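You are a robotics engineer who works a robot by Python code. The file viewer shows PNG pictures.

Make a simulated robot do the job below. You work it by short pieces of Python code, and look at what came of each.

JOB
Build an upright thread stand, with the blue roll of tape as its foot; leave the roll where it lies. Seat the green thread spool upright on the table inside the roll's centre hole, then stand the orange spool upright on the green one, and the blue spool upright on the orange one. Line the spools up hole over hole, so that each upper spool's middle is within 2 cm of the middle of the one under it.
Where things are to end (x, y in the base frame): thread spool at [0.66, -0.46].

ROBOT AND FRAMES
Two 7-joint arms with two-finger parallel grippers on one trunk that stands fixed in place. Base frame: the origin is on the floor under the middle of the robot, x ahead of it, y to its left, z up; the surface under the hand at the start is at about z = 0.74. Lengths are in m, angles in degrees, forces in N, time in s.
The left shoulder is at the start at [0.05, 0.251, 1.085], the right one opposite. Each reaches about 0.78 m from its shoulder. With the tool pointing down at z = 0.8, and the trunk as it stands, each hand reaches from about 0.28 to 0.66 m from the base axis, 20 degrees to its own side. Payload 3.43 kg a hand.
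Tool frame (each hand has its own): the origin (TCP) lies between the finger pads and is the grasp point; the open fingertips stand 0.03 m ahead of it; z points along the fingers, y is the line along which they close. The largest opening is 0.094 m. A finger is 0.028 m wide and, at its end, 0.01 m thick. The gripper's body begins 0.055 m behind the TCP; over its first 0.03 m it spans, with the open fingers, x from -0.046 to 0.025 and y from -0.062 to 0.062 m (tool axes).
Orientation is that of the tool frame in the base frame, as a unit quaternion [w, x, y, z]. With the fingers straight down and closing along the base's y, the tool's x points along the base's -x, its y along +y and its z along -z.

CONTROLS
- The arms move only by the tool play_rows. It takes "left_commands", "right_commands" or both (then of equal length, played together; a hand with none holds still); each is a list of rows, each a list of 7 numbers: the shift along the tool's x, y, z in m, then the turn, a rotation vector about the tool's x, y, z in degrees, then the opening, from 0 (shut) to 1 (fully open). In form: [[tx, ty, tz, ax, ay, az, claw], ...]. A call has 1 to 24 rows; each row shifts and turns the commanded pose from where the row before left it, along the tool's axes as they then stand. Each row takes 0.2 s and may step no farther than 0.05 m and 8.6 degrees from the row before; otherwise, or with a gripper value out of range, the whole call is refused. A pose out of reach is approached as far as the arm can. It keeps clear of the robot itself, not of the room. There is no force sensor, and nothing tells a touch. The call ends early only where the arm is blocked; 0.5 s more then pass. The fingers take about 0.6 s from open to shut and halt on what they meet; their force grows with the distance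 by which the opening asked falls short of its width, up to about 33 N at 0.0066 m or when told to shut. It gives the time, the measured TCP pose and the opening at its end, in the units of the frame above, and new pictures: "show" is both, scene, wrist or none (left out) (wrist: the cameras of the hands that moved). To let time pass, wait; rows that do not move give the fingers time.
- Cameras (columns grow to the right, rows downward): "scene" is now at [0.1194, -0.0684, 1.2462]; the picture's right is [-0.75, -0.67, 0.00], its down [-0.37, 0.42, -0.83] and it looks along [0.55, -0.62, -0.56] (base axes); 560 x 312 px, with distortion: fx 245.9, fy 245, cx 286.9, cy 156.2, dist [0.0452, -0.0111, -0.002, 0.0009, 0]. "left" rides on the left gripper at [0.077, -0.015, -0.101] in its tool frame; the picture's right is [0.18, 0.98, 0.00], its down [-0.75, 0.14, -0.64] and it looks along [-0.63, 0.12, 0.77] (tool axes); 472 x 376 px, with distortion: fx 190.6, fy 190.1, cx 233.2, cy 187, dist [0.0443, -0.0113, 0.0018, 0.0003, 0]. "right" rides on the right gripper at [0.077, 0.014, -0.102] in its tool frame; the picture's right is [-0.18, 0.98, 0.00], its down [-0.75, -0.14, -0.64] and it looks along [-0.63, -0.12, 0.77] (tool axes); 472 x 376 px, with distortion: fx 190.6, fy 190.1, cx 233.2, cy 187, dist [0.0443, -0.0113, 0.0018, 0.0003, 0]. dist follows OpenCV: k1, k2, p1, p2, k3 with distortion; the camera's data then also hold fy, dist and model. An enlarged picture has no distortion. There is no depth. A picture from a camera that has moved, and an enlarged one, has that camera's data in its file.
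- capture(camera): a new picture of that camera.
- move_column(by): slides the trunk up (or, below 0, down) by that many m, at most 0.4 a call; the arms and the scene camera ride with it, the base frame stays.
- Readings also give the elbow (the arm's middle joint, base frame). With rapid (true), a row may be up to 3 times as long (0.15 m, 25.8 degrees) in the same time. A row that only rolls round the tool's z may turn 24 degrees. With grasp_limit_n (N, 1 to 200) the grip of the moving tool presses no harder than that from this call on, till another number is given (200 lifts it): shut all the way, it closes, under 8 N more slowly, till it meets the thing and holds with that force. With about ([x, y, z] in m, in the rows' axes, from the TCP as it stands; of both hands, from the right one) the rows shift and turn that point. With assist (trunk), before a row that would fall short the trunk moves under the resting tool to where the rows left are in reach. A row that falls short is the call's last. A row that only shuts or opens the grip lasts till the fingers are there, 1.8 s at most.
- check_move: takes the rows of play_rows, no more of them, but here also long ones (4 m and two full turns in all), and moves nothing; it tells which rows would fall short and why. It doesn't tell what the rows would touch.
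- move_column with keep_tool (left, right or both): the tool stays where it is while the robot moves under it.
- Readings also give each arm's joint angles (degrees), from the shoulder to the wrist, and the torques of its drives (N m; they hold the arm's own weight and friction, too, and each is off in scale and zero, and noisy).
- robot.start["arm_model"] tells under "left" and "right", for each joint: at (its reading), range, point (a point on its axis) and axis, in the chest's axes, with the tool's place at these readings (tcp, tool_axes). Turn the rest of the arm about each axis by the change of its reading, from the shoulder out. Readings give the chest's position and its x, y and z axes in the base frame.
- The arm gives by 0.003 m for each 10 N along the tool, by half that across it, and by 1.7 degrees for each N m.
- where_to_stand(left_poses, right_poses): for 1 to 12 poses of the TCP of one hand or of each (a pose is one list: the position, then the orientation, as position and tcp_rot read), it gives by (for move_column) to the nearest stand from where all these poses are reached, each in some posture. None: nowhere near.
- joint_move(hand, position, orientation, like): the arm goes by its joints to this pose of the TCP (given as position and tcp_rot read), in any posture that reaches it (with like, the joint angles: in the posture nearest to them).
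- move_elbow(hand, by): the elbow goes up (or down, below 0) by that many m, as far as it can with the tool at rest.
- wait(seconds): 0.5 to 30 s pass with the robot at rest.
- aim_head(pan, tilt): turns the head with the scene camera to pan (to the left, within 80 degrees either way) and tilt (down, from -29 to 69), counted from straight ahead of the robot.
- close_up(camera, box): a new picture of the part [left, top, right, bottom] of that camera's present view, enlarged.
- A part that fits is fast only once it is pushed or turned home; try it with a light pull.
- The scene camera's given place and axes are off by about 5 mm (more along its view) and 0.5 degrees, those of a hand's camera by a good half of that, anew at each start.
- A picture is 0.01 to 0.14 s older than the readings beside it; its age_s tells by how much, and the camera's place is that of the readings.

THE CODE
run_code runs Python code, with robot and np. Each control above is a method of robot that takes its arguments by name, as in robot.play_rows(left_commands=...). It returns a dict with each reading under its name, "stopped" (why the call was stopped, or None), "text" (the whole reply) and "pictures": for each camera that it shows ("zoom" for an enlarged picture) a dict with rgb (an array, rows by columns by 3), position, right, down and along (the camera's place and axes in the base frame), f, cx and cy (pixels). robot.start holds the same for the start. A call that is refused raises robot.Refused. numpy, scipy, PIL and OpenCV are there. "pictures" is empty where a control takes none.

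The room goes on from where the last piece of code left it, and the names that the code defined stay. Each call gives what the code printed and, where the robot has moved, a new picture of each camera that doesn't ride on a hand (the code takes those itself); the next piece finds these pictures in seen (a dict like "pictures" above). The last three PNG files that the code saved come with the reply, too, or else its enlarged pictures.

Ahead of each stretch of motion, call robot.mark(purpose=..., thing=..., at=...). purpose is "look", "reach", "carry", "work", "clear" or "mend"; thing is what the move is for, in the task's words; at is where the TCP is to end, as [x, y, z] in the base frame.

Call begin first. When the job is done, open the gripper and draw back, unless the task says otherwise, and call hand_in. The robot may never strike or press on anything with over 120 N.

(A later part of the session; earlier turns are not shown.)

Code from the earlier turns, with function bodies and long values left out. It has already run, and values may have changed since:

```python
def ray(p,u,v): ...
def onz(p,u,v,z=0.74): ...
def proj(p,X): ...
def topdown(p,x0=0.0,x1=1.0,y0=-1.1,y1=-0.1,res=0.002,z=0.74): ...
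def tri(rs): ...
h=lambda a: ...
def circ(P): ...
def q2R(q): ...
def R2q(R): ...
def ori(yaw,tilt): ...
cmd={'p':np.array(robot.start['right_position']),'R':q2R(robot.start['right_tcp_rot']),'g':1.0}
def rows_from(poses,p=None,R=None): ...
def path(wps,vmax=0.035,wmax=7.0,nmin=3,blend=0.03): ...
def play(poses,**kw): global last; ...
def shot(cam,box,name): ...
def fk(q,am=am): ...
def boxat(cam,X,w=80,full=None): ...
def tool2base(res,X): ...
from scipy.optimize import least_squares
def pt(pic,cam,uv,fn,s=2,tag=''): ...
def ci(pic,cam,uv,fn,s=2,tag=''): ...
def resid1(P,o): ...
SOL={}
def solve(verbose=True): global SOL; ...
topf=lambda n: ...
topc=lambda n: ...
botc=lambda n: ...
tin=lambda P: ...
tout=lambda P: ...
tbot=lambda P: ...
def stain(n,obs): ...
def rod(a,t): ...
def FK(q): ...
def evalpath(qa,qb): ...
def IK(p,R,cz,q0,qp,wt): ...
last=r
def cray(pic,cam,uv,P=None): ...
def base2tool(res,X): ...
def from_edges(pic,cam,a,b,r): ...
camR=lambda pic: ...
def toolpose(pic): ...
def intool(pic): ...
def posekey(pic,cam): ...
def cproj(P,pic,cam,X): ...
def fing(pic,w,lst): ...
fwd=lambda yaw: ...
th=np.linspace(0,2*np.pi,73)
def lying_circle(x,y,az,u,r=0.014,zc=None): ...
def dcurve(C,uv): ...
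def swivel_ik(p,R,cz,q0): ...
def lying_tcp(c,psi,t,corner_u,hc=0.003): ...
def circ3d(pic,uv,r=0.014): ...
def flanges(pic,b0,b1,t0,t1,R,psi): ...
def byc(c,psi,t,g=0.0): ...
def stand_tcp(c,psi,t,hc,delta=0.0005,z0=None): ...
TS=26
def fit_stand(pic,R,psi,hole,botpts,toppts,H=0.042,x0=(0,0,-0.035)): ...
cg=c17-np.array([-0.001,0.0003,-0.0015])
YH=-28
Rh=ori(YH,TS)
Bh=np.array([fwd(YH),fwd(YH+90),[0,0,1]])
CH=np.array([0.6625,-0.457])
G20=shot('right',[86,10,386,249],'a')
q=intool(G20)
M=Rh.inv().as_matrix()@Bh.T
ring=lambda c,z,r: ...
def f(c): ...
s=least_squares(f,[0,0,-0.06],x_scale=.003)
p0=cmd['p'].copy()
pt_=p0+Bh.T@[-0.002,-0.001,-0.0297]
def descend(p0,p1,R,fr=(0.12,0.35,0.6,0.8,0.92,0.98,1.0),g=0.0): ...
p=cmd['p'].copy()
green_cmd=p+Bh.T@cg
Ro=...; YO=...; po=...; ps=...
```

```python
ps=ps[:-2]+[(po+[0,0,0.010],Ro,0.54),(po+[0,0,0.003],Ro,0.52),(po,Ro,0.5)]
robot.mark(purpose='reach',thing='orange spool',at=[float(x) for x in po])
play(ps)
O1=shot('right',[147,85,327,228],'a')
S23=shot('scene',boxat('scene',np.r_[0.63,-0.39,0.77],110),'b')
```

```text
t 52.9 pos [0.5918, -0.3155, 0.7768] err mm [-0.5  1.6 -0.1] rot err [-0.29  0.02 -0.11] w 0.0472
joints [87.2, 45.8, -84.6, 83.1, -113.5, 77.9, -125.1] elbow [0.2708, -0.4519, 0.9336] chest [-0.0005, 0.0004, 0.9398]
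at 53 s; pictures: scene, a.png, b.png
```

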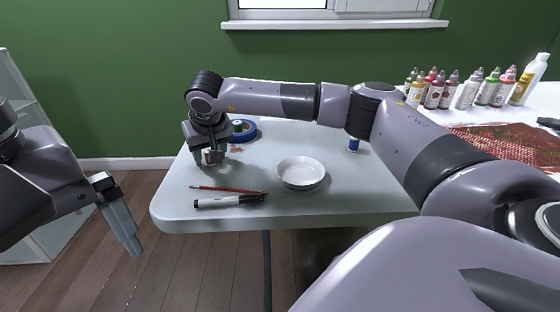

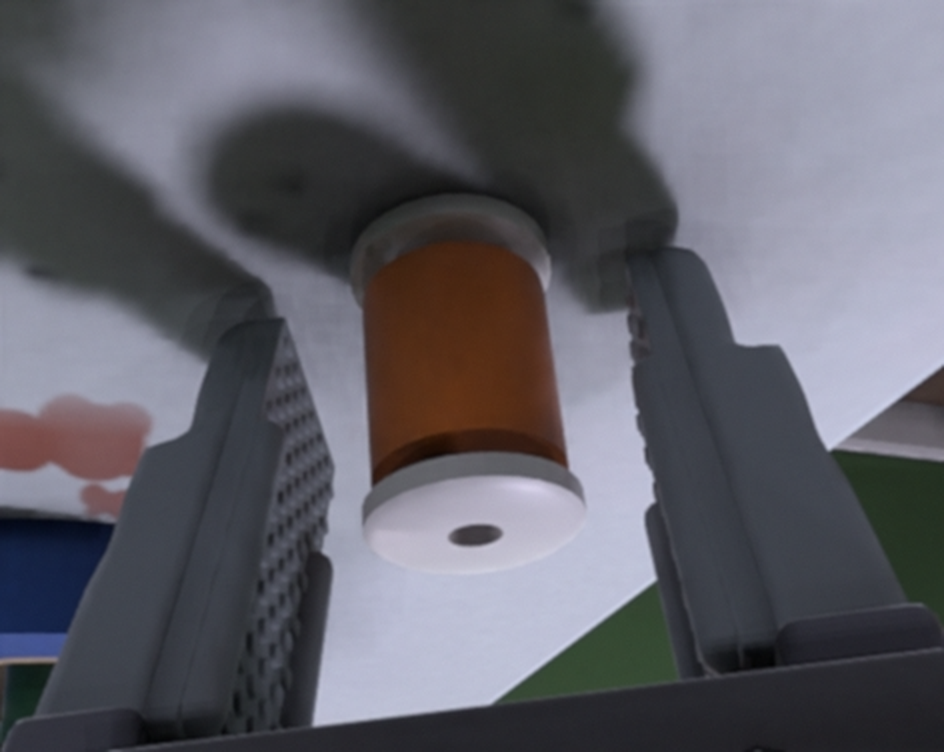

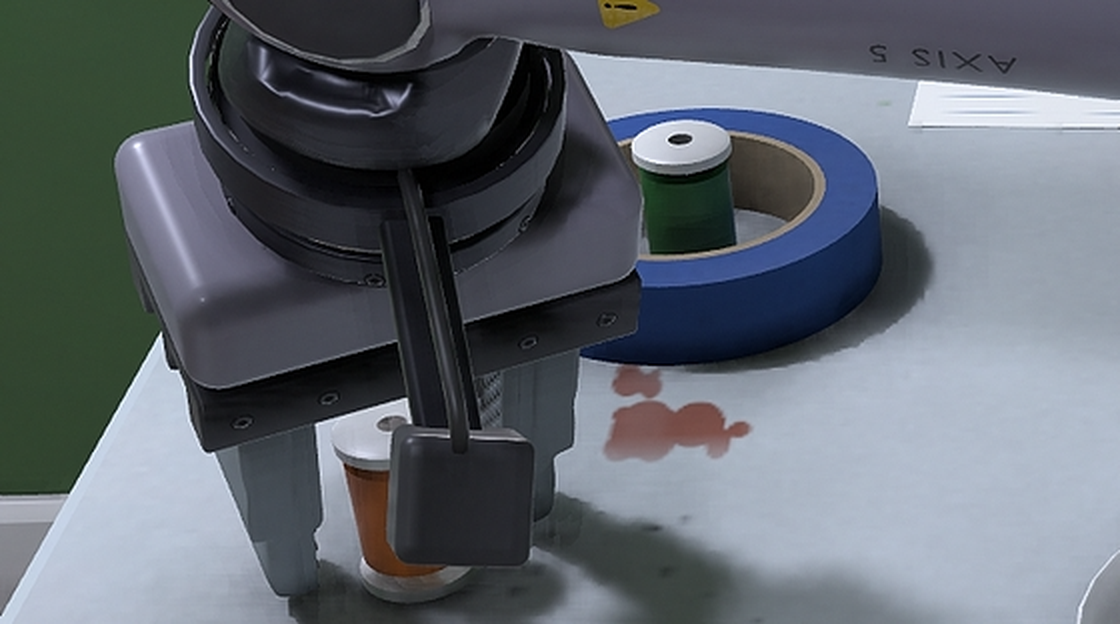

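```python
c1,Bo=fit_stand(O1,Ro,YO,(475,535),[(350,270),(372,224),(412,201),(460,194),(505,203),(540,232)],[(362,530),(390,561),(460,574),(525,564),(570,540),(586,512)])
want=np.array([0.0013,0.0001,-0.0337]); dlt=c1-want; print('trim',dlt.round(4))
assert np.abs(dlt).max()<0.005
p0=cmd['p'].copy(); p=p0+Bo.T@dlt
robot.mark(purpose='reach',thing='orange spool',at=[float(x) for x in p])
play([(p0*0.3+p*0.7,Ro,0.44),(p,Ro,0.38),(p,Ro,0.33),(p,Ro,0.28),(p,Ro,0.0)])
O2=shot('right',[147,85,327,228],'a'); p_opick=p.copy()
```

```text
spool bottom rel TCP [-0.0012  0.0001 -0.0355] res [-0.6 -0.8  0.4  0.5  0.2 -0.7  0.7 -1.3  1.7  1.7 -0.9  0.   0.1  0.5]
trim [-0.0025 -0.     -0.0018]
t 54.4 pos [0.5909, -0.3166, 0.7753] err mm [ 1.1 -0.1  0.2] rot err [-0.29  0.02 -0.11] w 0.0277
joints [87.2, 46.1, -84.6, 83.9, -113.6, 78.0, -124.7] elbow [0.2715, -0.4545, 0.9303] chest [-0.0005, 0.0004, 0.9398]
at 54 s; pictures: scene, a.png
```

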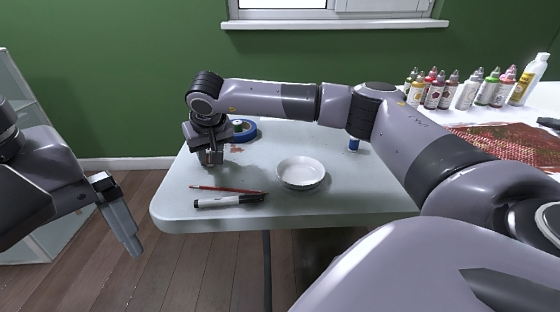

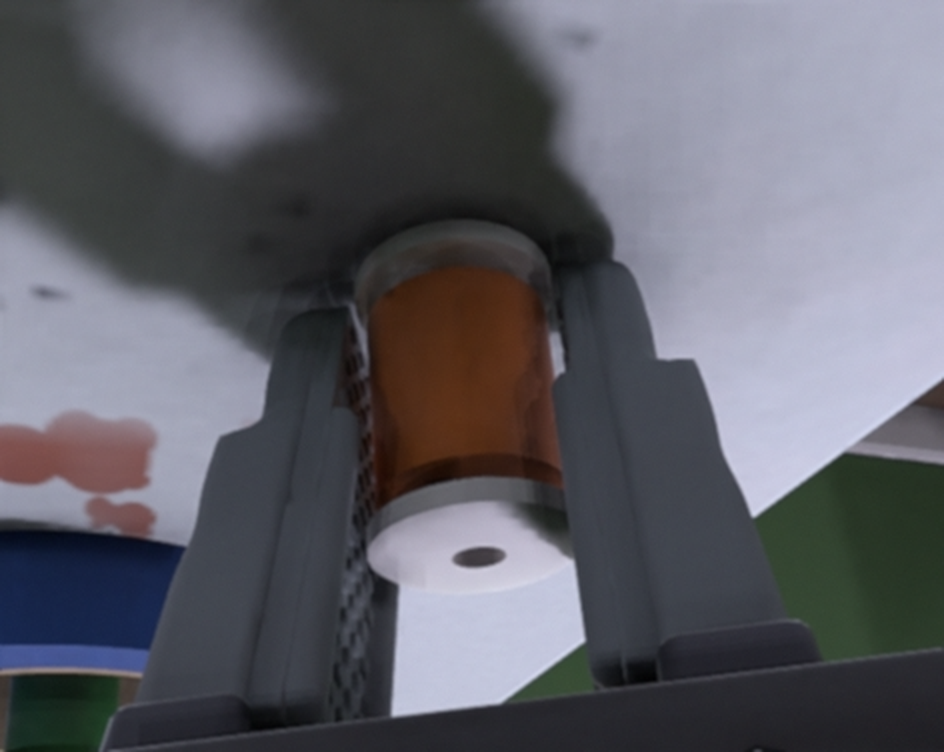

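```python
co,_=fit_stand(O2,Ro,YO,(479,557),[(355,295),(378,249),(418,226),(462,219),(508,228),(542,256)],[(366,552),(393,582),(460,594),(530,585)])
top_g=green_cmd+[0,0,0.042]
pg=top_g-Bh.T@co; print(pg)
robot.mark(purpose='carry',thing='orange spool',at=[float(x) for x in pg])
ps=path([(p_opick+[0,0,0.062],Ro,0),(pg+[0,0,0.024],Rh,0),(pg+[0,0,0.016],Rh,0)],vmax=0.026,blend=0.014)
play(ps)
O3=shot('right',[147,50,327,193],'a')
S24=shot('scene',boxat('scene',top_g+[0,0,0.005],54),'b')
```

```text
spool bottom rel TCP [ 0.0013 -0.     -0.0335] res [-0.7 -1.9  0.4  1.   0.2 -1.5  2.  -0.7  1.5  2.8 -0.2  1.5]
[ 0.65915226 -0.45633407  0.81611502]
t 57.0 pos [0.6603, -0.456, 0.8323] err mm [1.1 0.3 0.2] rot err [-0.29  0.12  0.03] w 0.0277
joints [95.2, 36.2, -84.4, 39.2, -107.7, 76.4, -148.5] elbow [0.2975, -0.41, 0.9608] chest [-0.0002, 0.0, 0.9353]
at 57 s; pictures: scene, a.png, b.png
```

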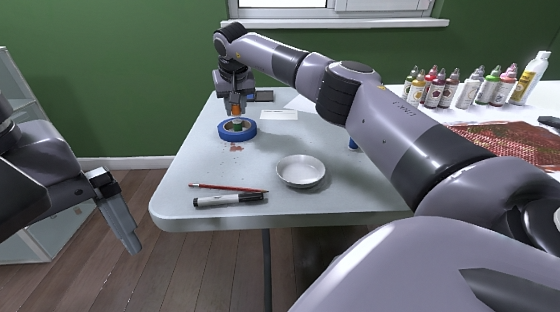

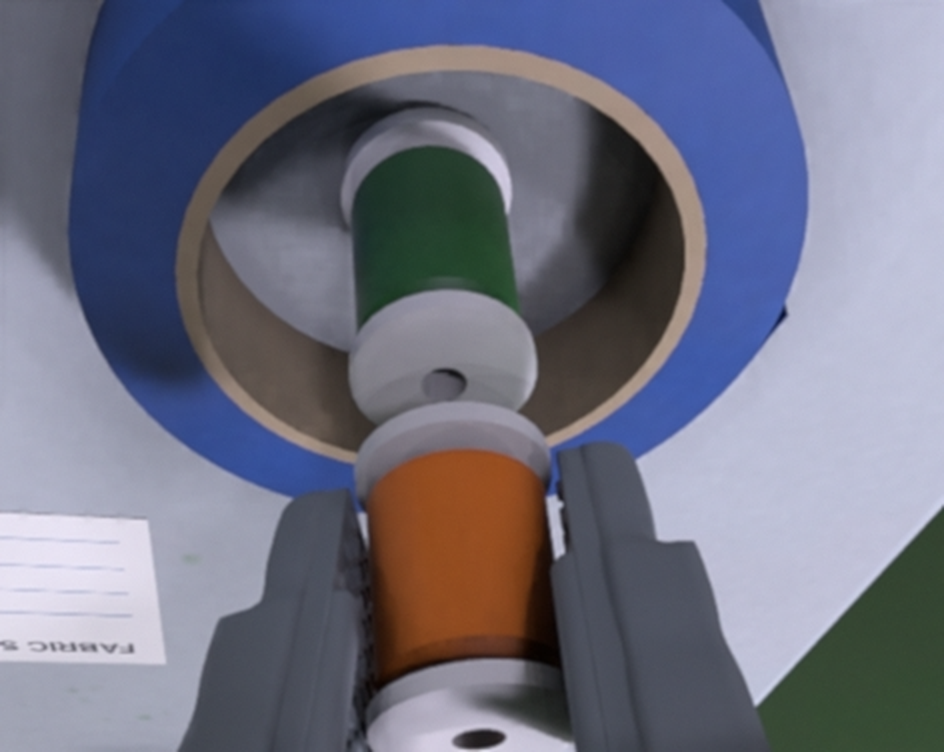

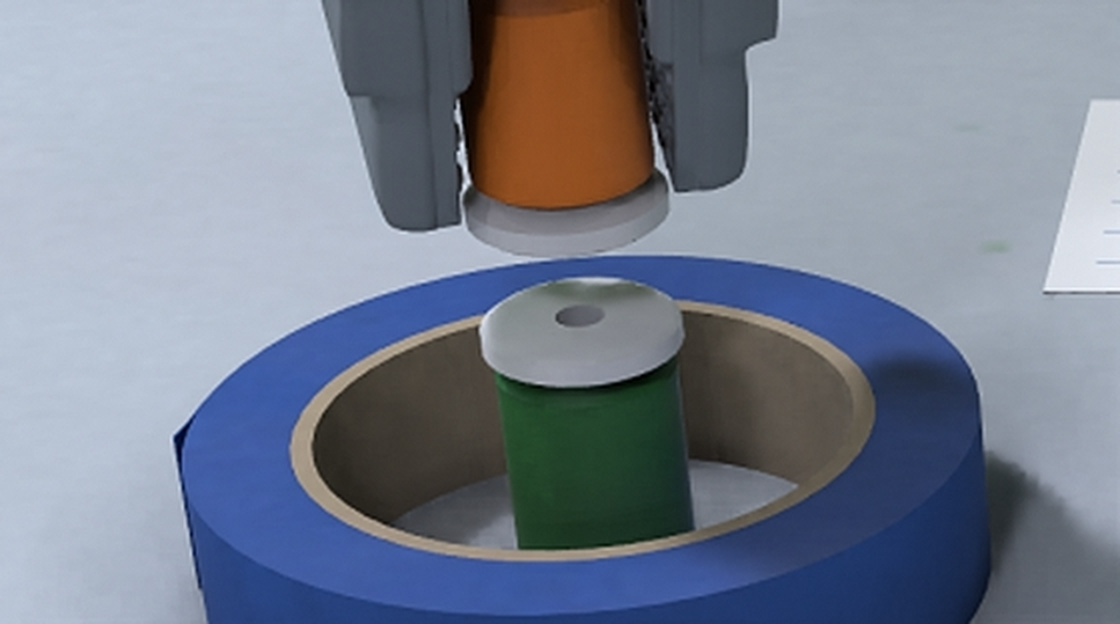

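```python
cgr,_=fit_stand(O3,Rh,YH,(444,385),[(341,195),(355,145),(390,114),(430,106),(470,115),(500,150),(512,190)],[(349,385),(362,412),(537,365),(526,400)],x0=(0,0,-0.09))
co2,_=fit_stand(O3,Rh,YH,(479,739),[(354,478),(376,431),(418,408),(462,402),(508,411),(542,438)],[])
dlt=cgr+[0,0,0.042]-co2; print('to go',dlt.round(4))
```

```text
spool bottom rel TCP [ 0.0005  0.0003 -0.0899] res [-0.5 -2.1  0.3  0.6  1.9 -1.8  3.9  1.  -0.5 -0.6 -1.6  1.1 -0.7]
spool bottom rel TCP [ 0.0017 -0.0001 -0.0338] res [ 0.6 -0.3  0.7  0.4 -0.3 -1.  -0.7  0.1]
to go [-0.0012  0.0003 -0.014 ]
at 57 s; pictures: none, as the robot has not moved
```

```python
p0=cmd['p'].copy(); p1=p0+Bh.T@[-0.0005,0.0003,-0.0155]
robot.mark(purpose='carry',thing='orange spool',at=[float(x) for x in p1])
play(descend(p0,p1,Rh,fr=(0.2,0.5,0.78,0.93,1.0)))
O4=shot('right',[182,100,292,188],'a')
S25=shot('scene',boxat('scene',top_g+[0,0,0.005],54),'b')
```

```text
t 58.5 pos [0.6586, -0.4548, 0.8171] err mm [-0.3  1.   0.5] rot err [-0.21 -0.04  0.03] w 0.0277
joints [93.6, 37.2, -84.6, 41.2, -107.9, 75.0, -147.1] elbow [0.2995, -0.4157, 0.9529] chest [-0.0003, 0.0001, 0.9354]
at 58 s; pictures: scene, a.png, b.png
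```

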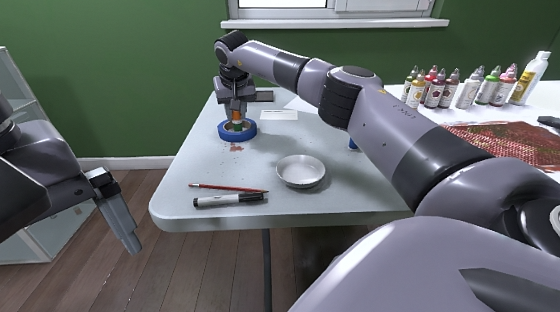

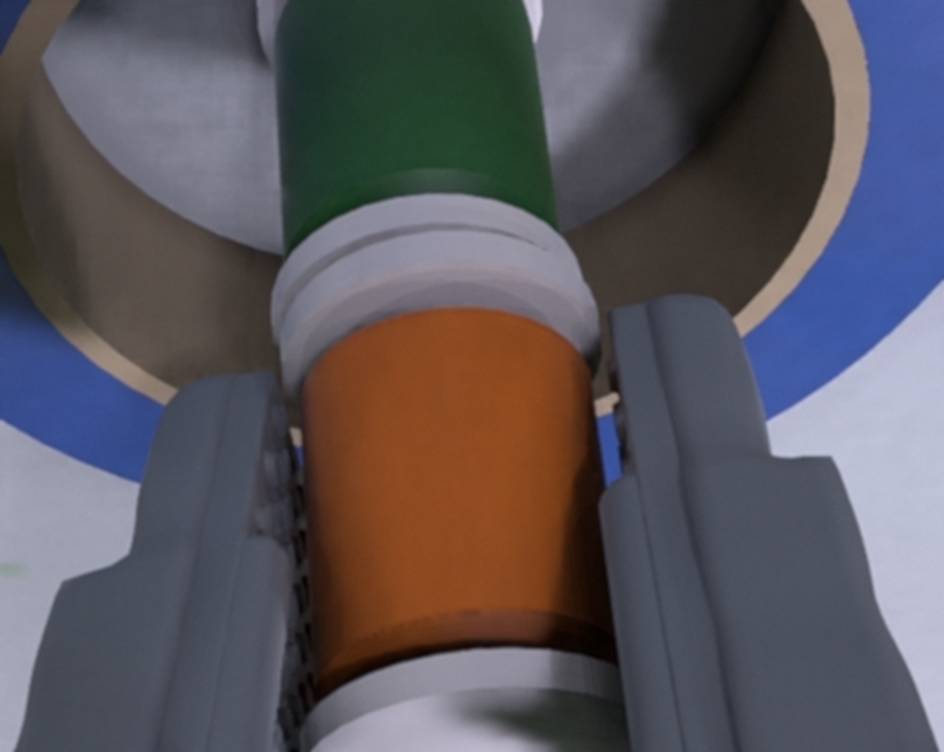

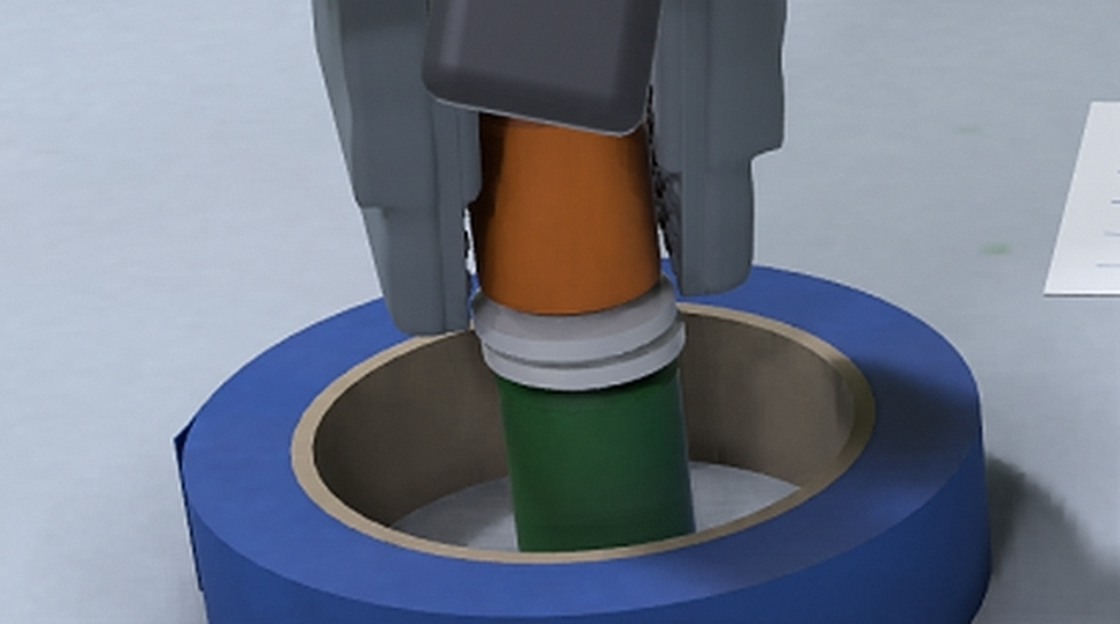

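```python
p=cmd['p'].copy(); orange_cmd=p+Bh.T@co
robot.mark(purpose='clear',thing='orange spool',at=[float(x) for x in p+[0,0,0.06]])
play([(p,Rh,0.36),(p,Rh,0.46),(p,Rh,0.54)])
S26=shot('scene',boxat('scene',top_g+[0,0,0.005],54),'b')
BL=np.array([SOL['bx'],SOL['by']]); YB=-50
pbl,Rbl=stand_tcp(BL,YB,TS,0.004)
ps=path([(p+[0,0,0.05]-0.035*fwd(YH),Rh,0.56),(pbl+[0,0,0.068],Rbl,0.56),(pbl,Rbl,0.5)],vmax=0.032,blend=0.016)
for a in ps: print(a[0].round(3),end=' ')
print(len(ps),robot.check_move(right_commands=rows_from(ps))['text'])
top_o=orange_cmd+[0,0,0.042]; pb2=top_o-Bh.T@co
back=[(pbl+[0,0,0.06],Rbl,0),((pbl+pb2)/2+[0,0,0.06],ori(-39,TS),0),(pb2+[0,0,0.025],Rh,0),(pb2,Rh,0),(pb2+[0,0,0.05]-0.04*fwd(YH),Rh,0.5)]
print(robot.check_move(right_commands=rows_from(ps+back))['text'])
```

```text
t 60.0 pos [0.659, -0.4542, 0.8167] err mm [0.1 1.6 0.1] rot err [-0.21 -0.04  0.03] w 0.051
joints [93.6, 36.9, -84.6, 40.9, -107.9, 75.0, -147.1] elbow [0.3006, -0.4122, 0.9543] chest [-0.0002, 0.0, 0.9353]
[ 0.656 -0.454  0.822] [ 0.649 -0.451  0.832] [ 0.639 -0.445  0.848] [ 0.623 -0.444  0.864] [ 0.598 -0.459  0.864] [ 0.572 -0.476  0.862] [ 0.546 -0.493  0.86 ] [ 0.52  -0.51   0.858] [ 0.493 -0.527  0.855] [ 0.467 -0.544  0.853] [ 0.441 -0.561  0.851] [ 0.415 -0.578  0.849] [ 0.389 -0.595  0.847] [ 0.367 -0.609  0.84 ] [ 0.365 -0.611  0.816] [ 0.365 -0.611  0.796] [ 0.365 -0.611  0.783] [ 0.365 -0.611  0.777] 18 every row is in reach
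every row is in reach
at 60 s; pictures: scene, b.png
```

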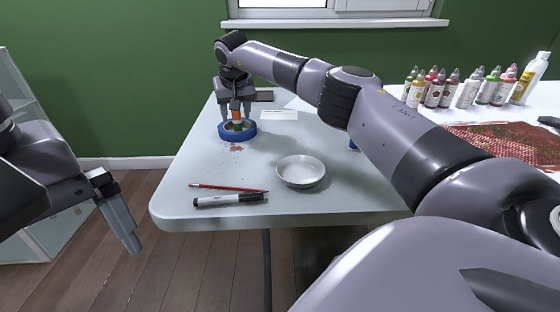

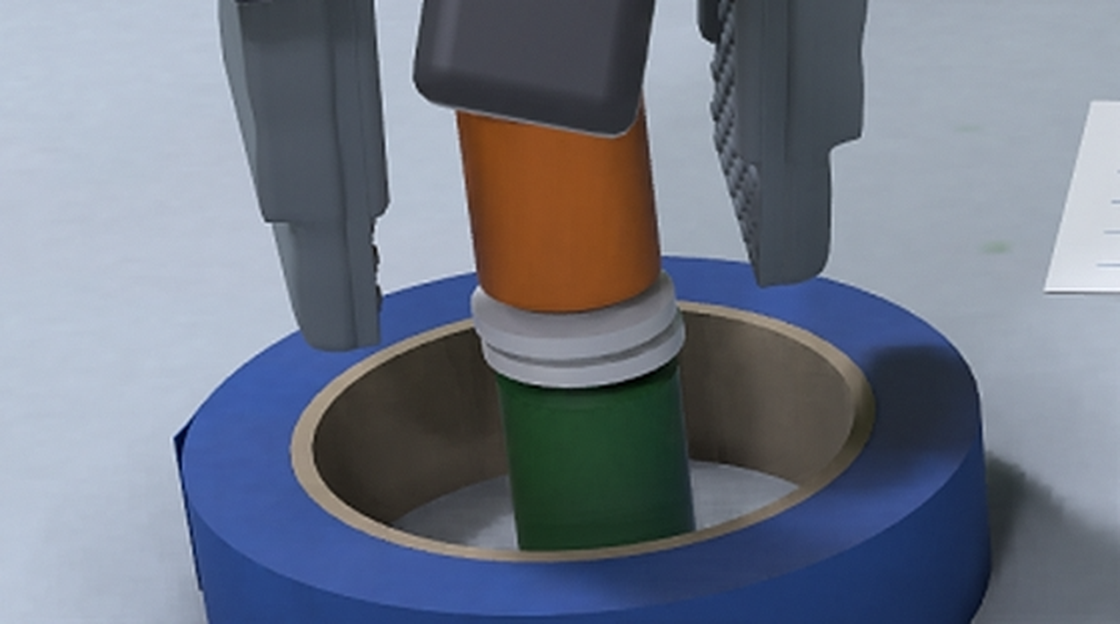

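```python
ps=ps[:-1]+[(pbl+[0,0,0.0015],Rbl,0.5),(pbl,Rbl,0.5)]
robot.mark(purpose='reach',thing='blue spool',at=[float(x) for x in pbl])
play(ps)
B2=shot('right',[147,85,327,228],'a')
S27=shot('scene',boxat('scene',top_g+[0,0,0.005],70),'b')
```

```text
t 64.2 pos [0.3646, -0.6106, 0.7781] err mm [-0.2  0.3  1.2] rot err [ 0.11 -0.07  0.  ] w 0.0473
joints [87.8, 99.2, -86.8, 103.5, -110.7, 76.0, -123.2] elbow [0.024, -0.5477, 0.9451] chest [0.0005, -0.001, 0.9421]
at 64 s; pictures: scene, a.png, b.png
```

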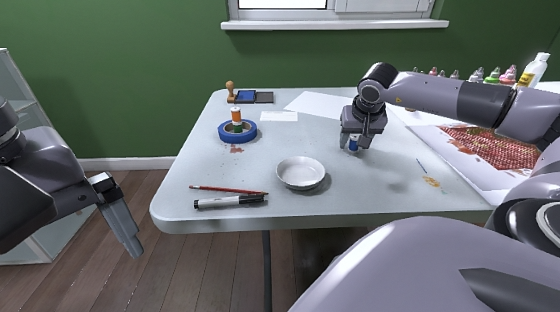

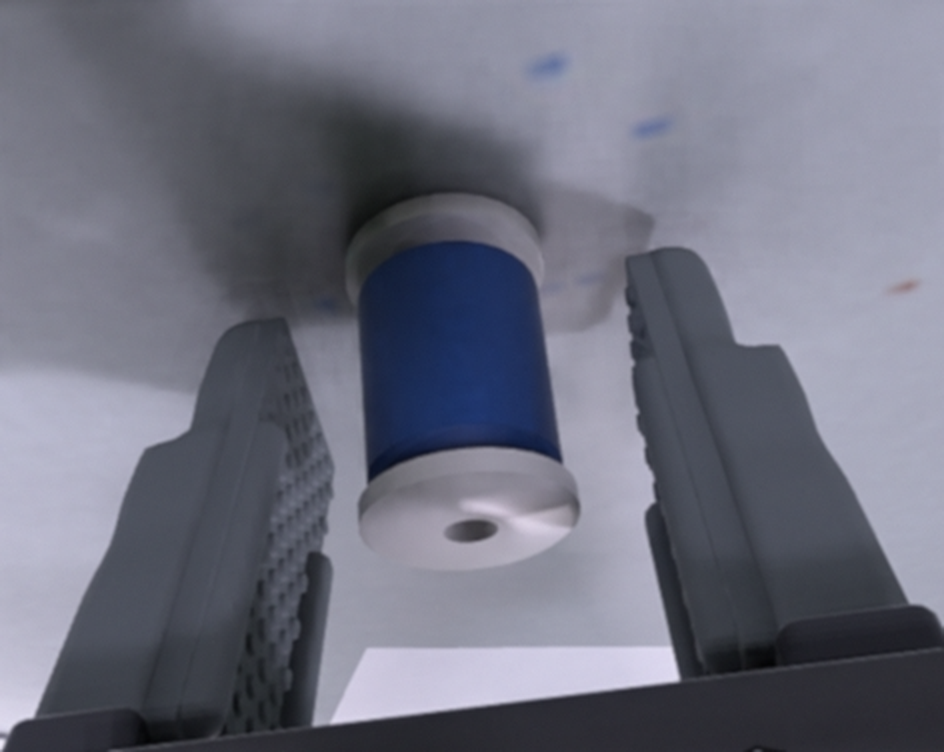

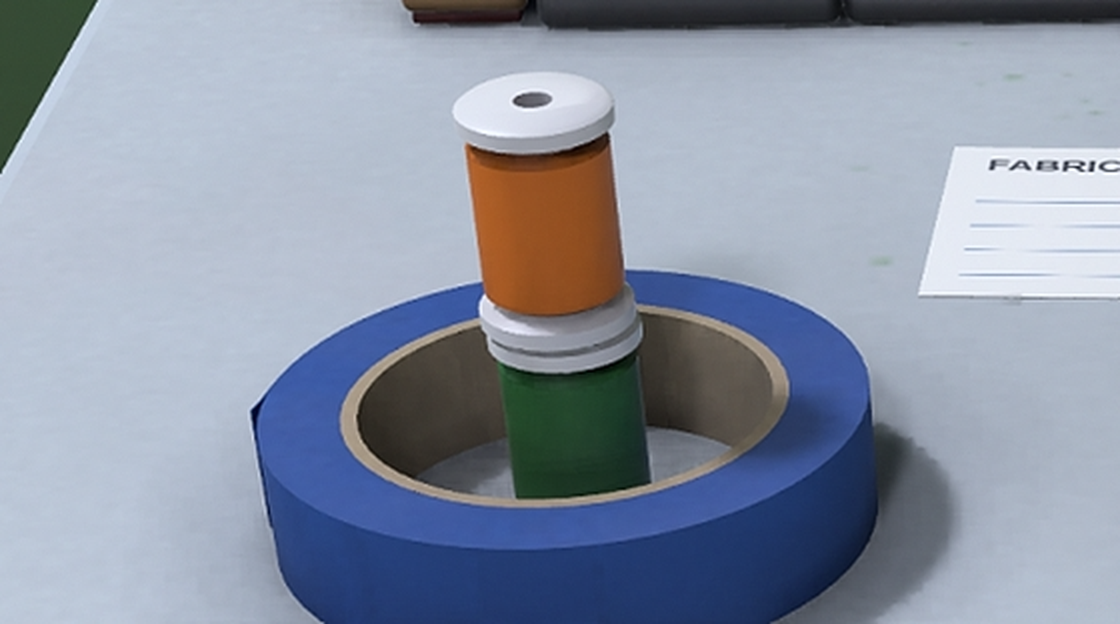

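```python
c2,Bb=fit_stand(B2,Rbl,YB,(471,531),[(346,268),(368,222),(408,200),(455,193),(500,202),(534,230)],[(359,526),(387,557),(455,570),(520,560),(565,536),(580,508)])
dlt=c2-want; print('trim',dlt.round(4))
assert np.abs(dlt).max()<0.005
p0=cmd['p'].copy(); p=p0+Bb.T@dlt
robot.mark(purpose='reach',thing='blue spool',at=[float(x) for x in p])
play([(p0*0.3+p*0.7,Rbl,0.44),(p,Rbl,0.38),(p,Rbl,0.33),(p,Rbl,0.28),(p,Rbl,0.0)])
B3=shot('right',[147,85,327,228],'a'); p_bpick=p.copy()
ps=path([(p+[0,0,0.05]+0.008*fwd(25),Rbl,0),(pb2+[0,0,0.03]-0.05*fwd(20),ori(-30,TS),0),(pb2+[0,0,0.024],Rh,0),(pb2+[0,0,0.016],Rh,0)],vmax=0.028,blend=0.014)
for a in ps: print(a[0].round(3),end=' ')
print(len(ps),robot.check_move(right_commands=rows_from(ps+[(pb2,Rh,0)]))['text'])
```

```text
spool bottom rel TCP [-0.0005 -0.0005 -0.0364] res [ 0.3  0.2  0.4  0.4 -0.  -1.4  0.1 -1.5  1.6  1.4 -0.9 -0.4 -0.8  0.4]
trim [-0.0018 -0.0006 -0.0027]
t 65.4 pos [0.3629, -0.6082, 0.7745] err mm [-0.2  1.7  0.4] rot err [ 0.21 -0.11  0.02] w 0.0272
joints [87.5, 99.4, -87.0, 103.8, -110.8, 75.5, -123.0] elbow [0.0249, -0.5496, 0.9461] chest [0.0005, -0.001, 0.9421]
[ 0.364 -0.61   0.779] [ 0.366 -0.609  0.791] [ 0.368 -0.608  0.808] [ 0.377 -0.603  0.825] [ 0.4   -0.59   0.832] [ 0.424 -0.577  0.838] [ 0.447 -0.564  0.845] [ 0.471 -0.551  0.851] [ 0.494 -0.538  0.857] [ 0.518 -0.525  0.864] [ 0.542 -0.512  0.87 ] [ 0.565 -0.499  0.876] [ 0.589 -0.486  0.882] [ 0.612 -0.473  0.887] [ 0.634 -0.465  0.886] [ 0.65  -0.459  0.883] [ 0.659 -0.456  0.88 ] [ 0.659 -0.456  0.875] 18 every row is in reach
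at 65 s; pictures: scene, a.png
```

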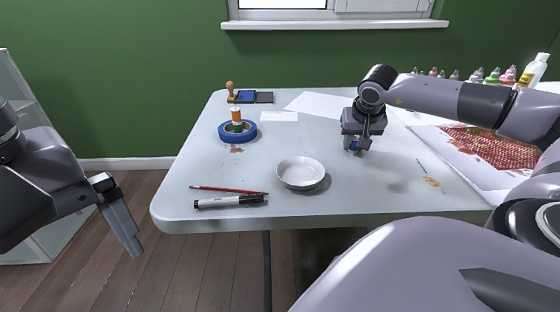

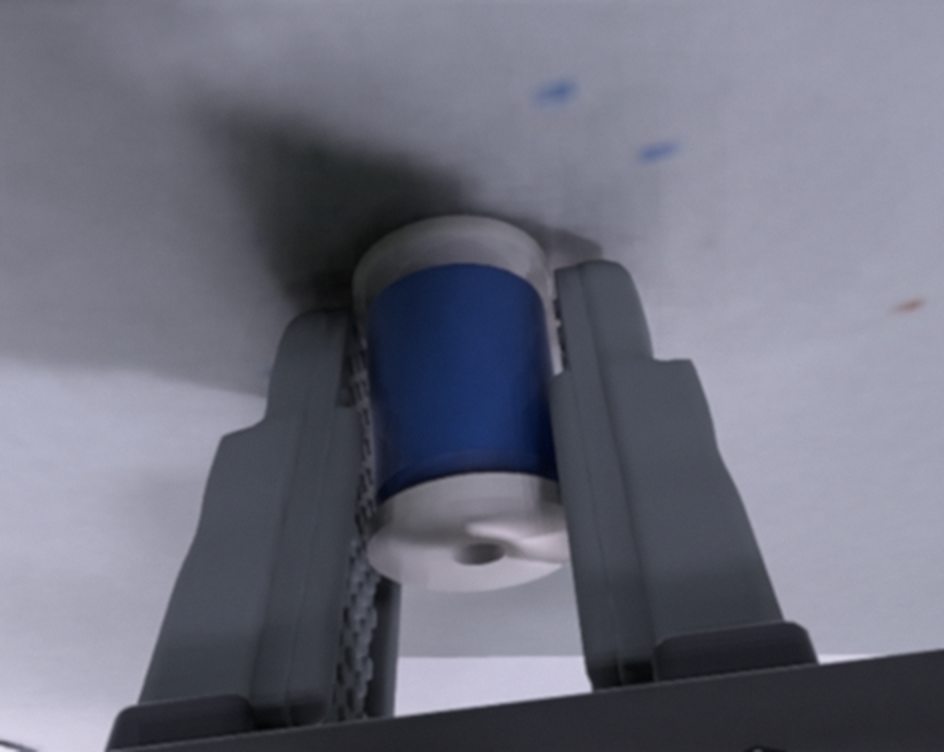

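```python
p0=cmd['p'].copy(); p=p0+Bb.T@[0.0003,-0.0003,-0.0013]
robot.mark(purpose='mend',thing='grip on the blue spool, seated over both flanges',at=[float(x) for x in p])
play([(p0,Rbl,0.35)])
play([(p,Rbl,0.35),(p,Rbl,0.29),(p,Rbl,0.0)])
B4=shot('right',[147,85,327,228],'a'); p_bpick=p.copy()
```

```text
t 66.2 pos [0.3629, -0.6082, 0.7745] err mm [-0.2  1.7  0.4] rot err [ 0.21 -0.11  0.02] w 0.0331
joints [87.5, 99.4, -87.0, 103.8, -110.8, 75.5, -123.0] elbow [0.0249, -0.5496, 0.9461] chest [0.0005, -0.001, 0.9421]
t 67.5 pos [0.3618, -0.6097, 0.7727] err mm [-1.3  0.7 -0.1] rot err [ 0.21 -0.11  0.02] w 0.0277
joints [87.4, 99.6, -87.1, 103.8, -110.8, 75.3, -123.0] elbow [0.019, -0.546, 0.9439] chest [0.0005, -0.001, 0.9421]
at 68 s; pictures: scene, a.png
```

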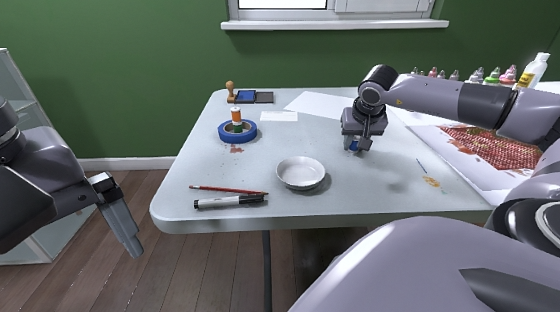

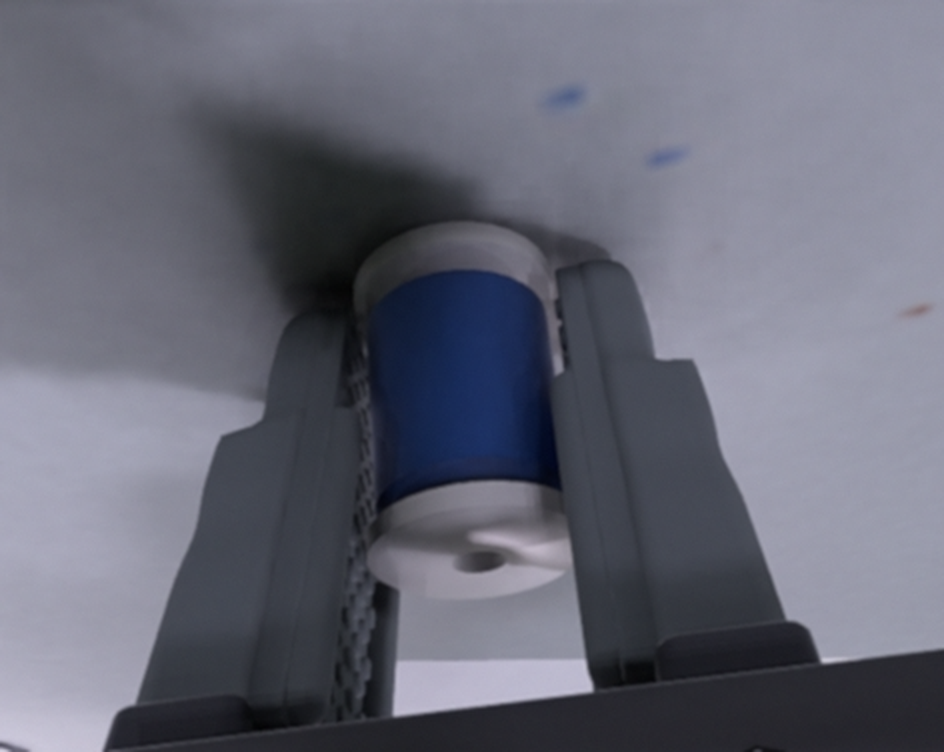

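```python
cb,_=fit_stand(B4,Rbl,YB,(480,561),[(354,296),(377,251),(418,228),(462,221),(508,230),(542,258)],[(366,555),(393,586),(460,599),(530,590)])
pb2=top_o-Bh.T@cb+Bh.T@[0,-0.0005,0]; print(pb2)
p=cmd['p'].copy()
ps=path([(p+[0,0,0.045]+0.008*fwd(25),Rbl,0),(pb2+[0,0,0.03]-0.05*fwd(20),ori(-30,TS),0),(pb2+[0,0,0.025],Rh,0),(pb2+[0,0,0.017],Rh,0)],vmax=0.028,blend=0.014)
robot.mark(purpose='carry',thing='blue spool',at=[float(x) for x in pb2])
play(ps)
B5=shot('right',[147,55,327,198],'a')
S28=shot('scene',boxat('scene',top_o+[0,0,-0.005],54),'b')
```

```text
spool bottom rel TCP [ 0.0007  0.0001 -0.0327] res [-0.1 -1.2  0.4  1.  -0.1 -2.2  2.3 -0.9  2.4  3.4 -1.   2.2]
[ 0.65906642 -0.45660559  0.85779734]
t 71.4 pos [0.6584, -0.4568, 0.8748] err mm [-0.7 -0.2  0. ] rot err [-0.22  0.19 -0.22] w 0.0276
joints [99.4, 33.8, -84.7, 34.6, -106.8, 79.6, -151.5] elbow [0.3031, -0.3976, 0.9844] chest [0.0005, -0.0011, 0.9424]
at 71 s; pictures: scene, a.png, b.png
```

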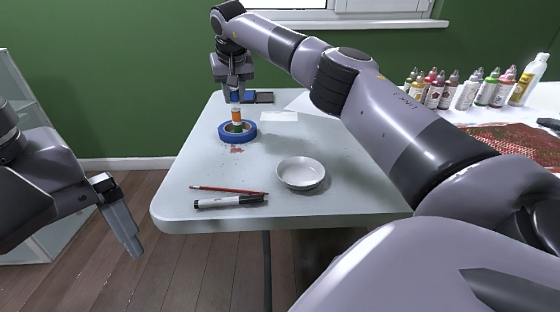

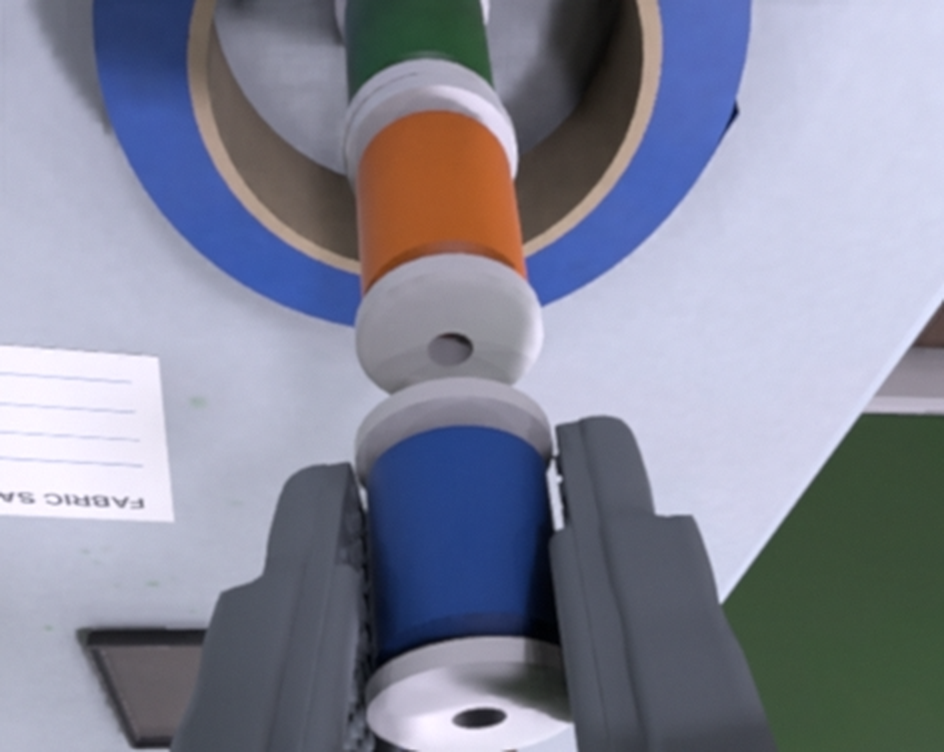

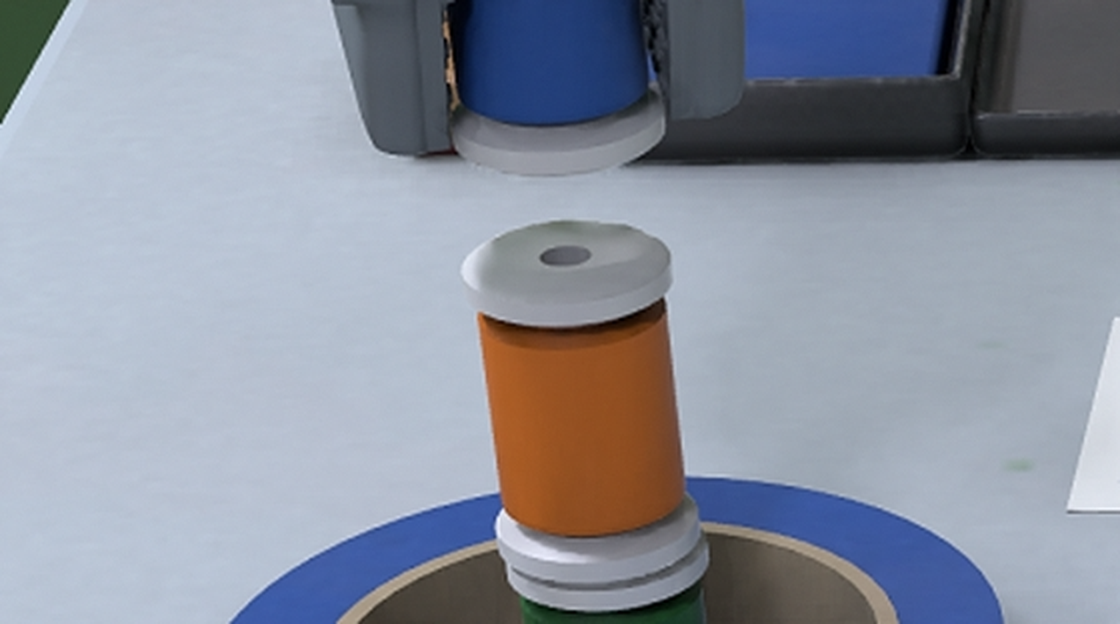

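```python
cor,_=fit_stand(B5,Rh,YH,(450,349),[(346,155),(360,110),(395,80),(435,72),(475,81),(505,115),(518,155)],[(356,348),(369,377),(543,328),(532,364)],x0=(0,0,-0.09))
cb2,_=fit_stand(B5,Rh,YH,(479,718),[(355,453),(377,407),(418,384),(462,377),(508,386),(542,414)],[])
print('to go',(cor+[0,0,0.042]-cb2).round(4))
# two-view solve: offset so that the held rim meets the lower rim in the scene view
Ttop=cmd['p']+Bh.T@(cor+[0,0,0.042])
J=np.array([cproj(SOL,S28,'scene',Ttop+Bh.T@e*0.001)[0]-cproj(SOL,S28,'scene',Ttop)[0] for e in np.eye(3)]).T; print(J.round(2))
Jh=np.array([cproj(SOL,B5,'right',Ttop+Bh.T@e*0.001)[0]-cproj(SOL,B5,'right',Ttop)[0] for e in np.eye(3)]).T; print(Jh.round(2))
d0=(cor+[0,0,0.042]-cb2)*1000
A=np.r_[J,Jh]; b=np.r_[[567-558,125],Jh@d0]; print(np.linalg.lstsq(A,b,rcond=None)[0].round(2))
```

```text
spool bottom rel TCP [ 0.0005  0.0013 -0.0916] res [-0.2 -0.8  0.4  0.2  1.2 -1.8  4.6  0.5 -0.7 -0.2 -1.4  1.3 -0.5]
spool bottom rel TCP [ 0.001  -0.     -0.0329] res [-1.2 -1.1  0.6  1.3  0.3 -1.7  0.2 -0.3]
to go [-0.0004  0.0013 -0.0167]
[[-1.31 -7.39 -0.83]
 [-2.78  0.98 -6.93]]
[[ 1.13  6.74  0.54]
 [ 4.83 -1.25  5.27]]
[  1.4    0.85 -18.5 ]
at 71 s; pictures: none, as the robot has not moved
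```

```python
p0=cmd['p'].copy(); p1=p0+Bh.T@[0.0002,0.0008,-0.0173]
robot.mark(purpose='carry',thing='blue spool',at=[float(x) for x in p1])
play(descend(p0,p1,Rh,fr=(0.2,0.5,0.76,0.92,0.98,1.0)))
B6=shot('right',[182,100,292,188],'a')
S29=shot('scene',boxat('scene',top_o+[0,0,-0.005],54),'b')
```

```text
t 72.7 pos [0.6608, -0.4553, 0.8593] err mm [1.2 0.7 1.8] rot err [-0.29 -0.02 -0.1 ] w 0.0276
joints [97.7, 34.6, -84.9, 36.5, -107.0, 78.2, -150.0] elbow [0.3035, -0.4051, 0.9767] chest [0.0003, -0.0009, 0.9425]
at 73 s; pictures: scene, a.png, b.png
```

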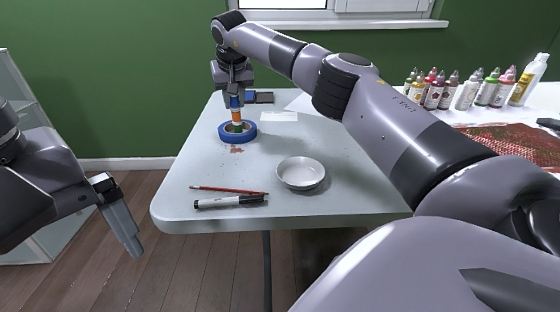

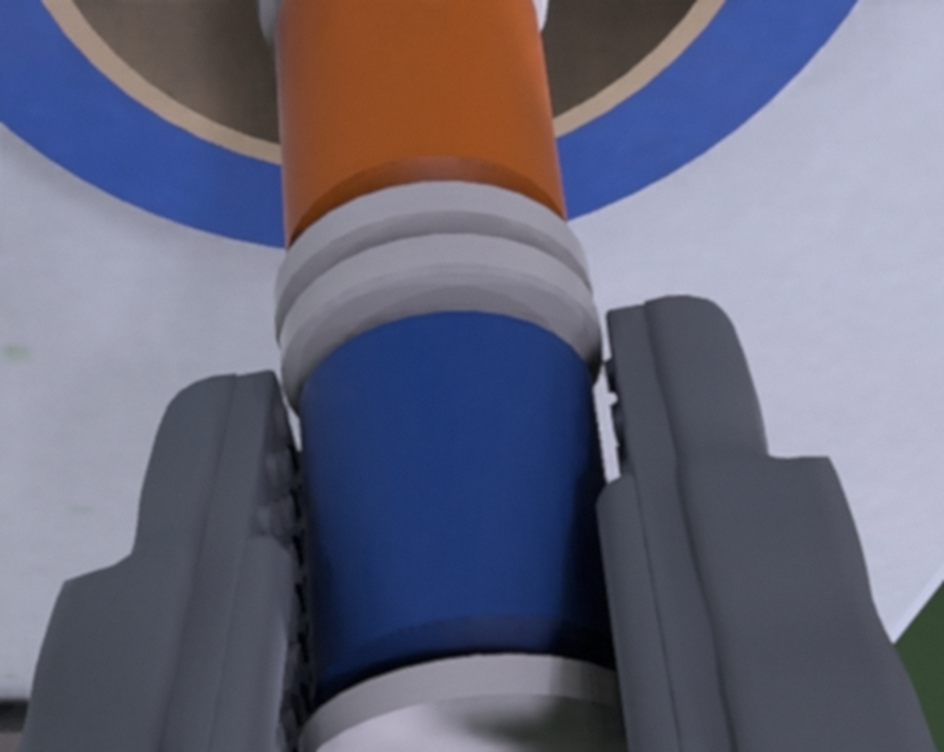

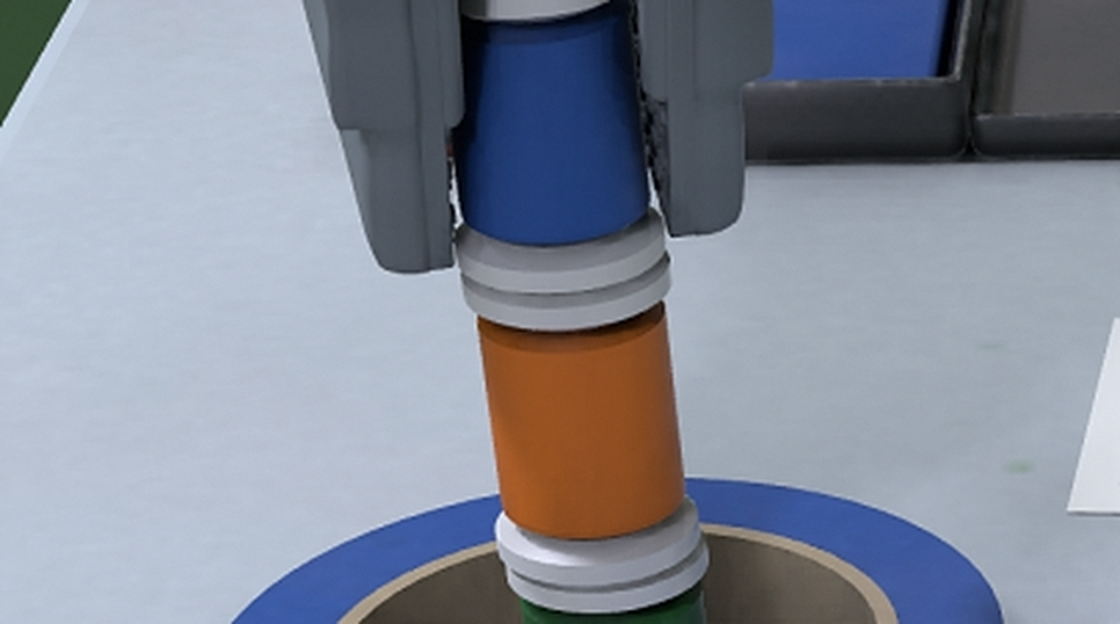

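```python
p=cmd['p']+Bh.T@[-0.0003,0,-0.0011]
play([(p,Rh,0.0),(p,Rh,0.0),(p,Rh,0.36),(p,Rh,0.48),(p,Rh,0.62)])
B7=shot('right',[147,55,327,198],'a')
S30=shot('scene',boxat('scene',top_o+[0,0,-0.005],70),'b')
```

```text
t 74.4 pos [0.6595, -0.4549, 0.8576] err mm [0.1 1.  1.2] rot err [-0.03  0.03 -0.17] w 0.0586
joints [97.4, 35.3, -84.9, 37.6, -106.9, 78.1, -149.4] elbow [0.3023, -0.4066, 0.9772] chest [0.0005, -0.001, 0.9424]
at 74 s; pictures: scene, a.png, b.png
```

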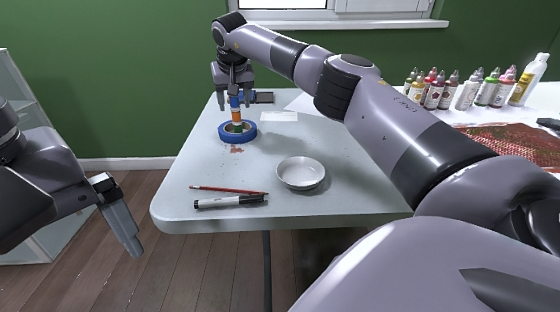

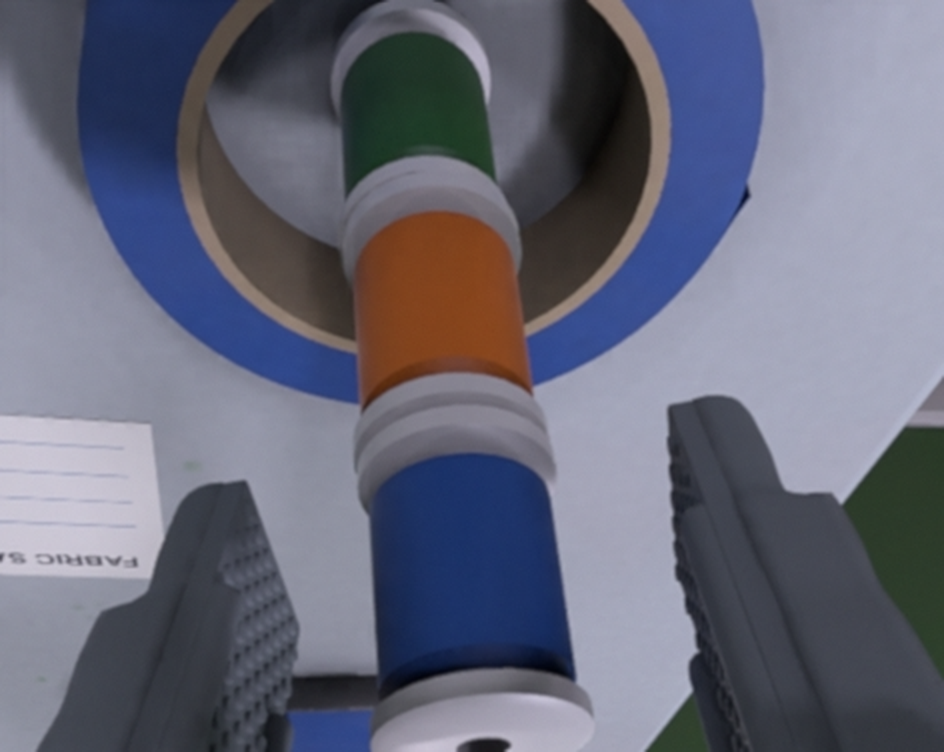

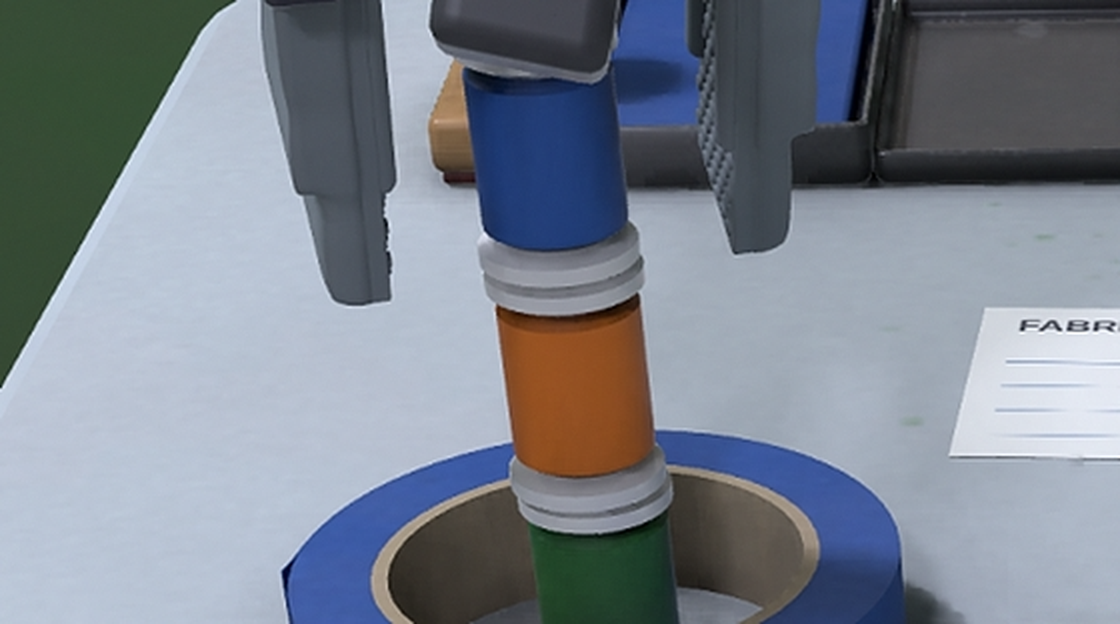

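```python
p=cmd['p'].copy(); goal=p+[0,0,0.085]-0.15*fwd(-5)
robot.mark(purpose='clear',thing='thread stand',at=[float(x) for x in goal])
play(path([(p+[0,0,0.05]-0.05*fwd(YH),Rh,0.85),(goal,Rh,1.0)],vmax=0.028,blend=0.016))
Sf=shot('scene',boxat('scene',top_o+[0,0,-0.025],84),'a')
Rf=shot('right',None,'r')
Sw=shot('scene',[150,70,400,210],'b')
```

```text
t 76.7 pos [0.5089, -0.4427, 0.941] err mm [-1.   0.1 -0.4] rot err [ 0.08 -0.12 -0.24] w 0.0937
joints [107.4, 62.9, -81.1, 88.3, -103.7, 98.4, -130.2] elbow [0.1949, -0.5046, 0.9889] chest [0.0005, -0.001, 0.9424]
at 77 s; pictures: scene, a.png, r.png, b.png
```

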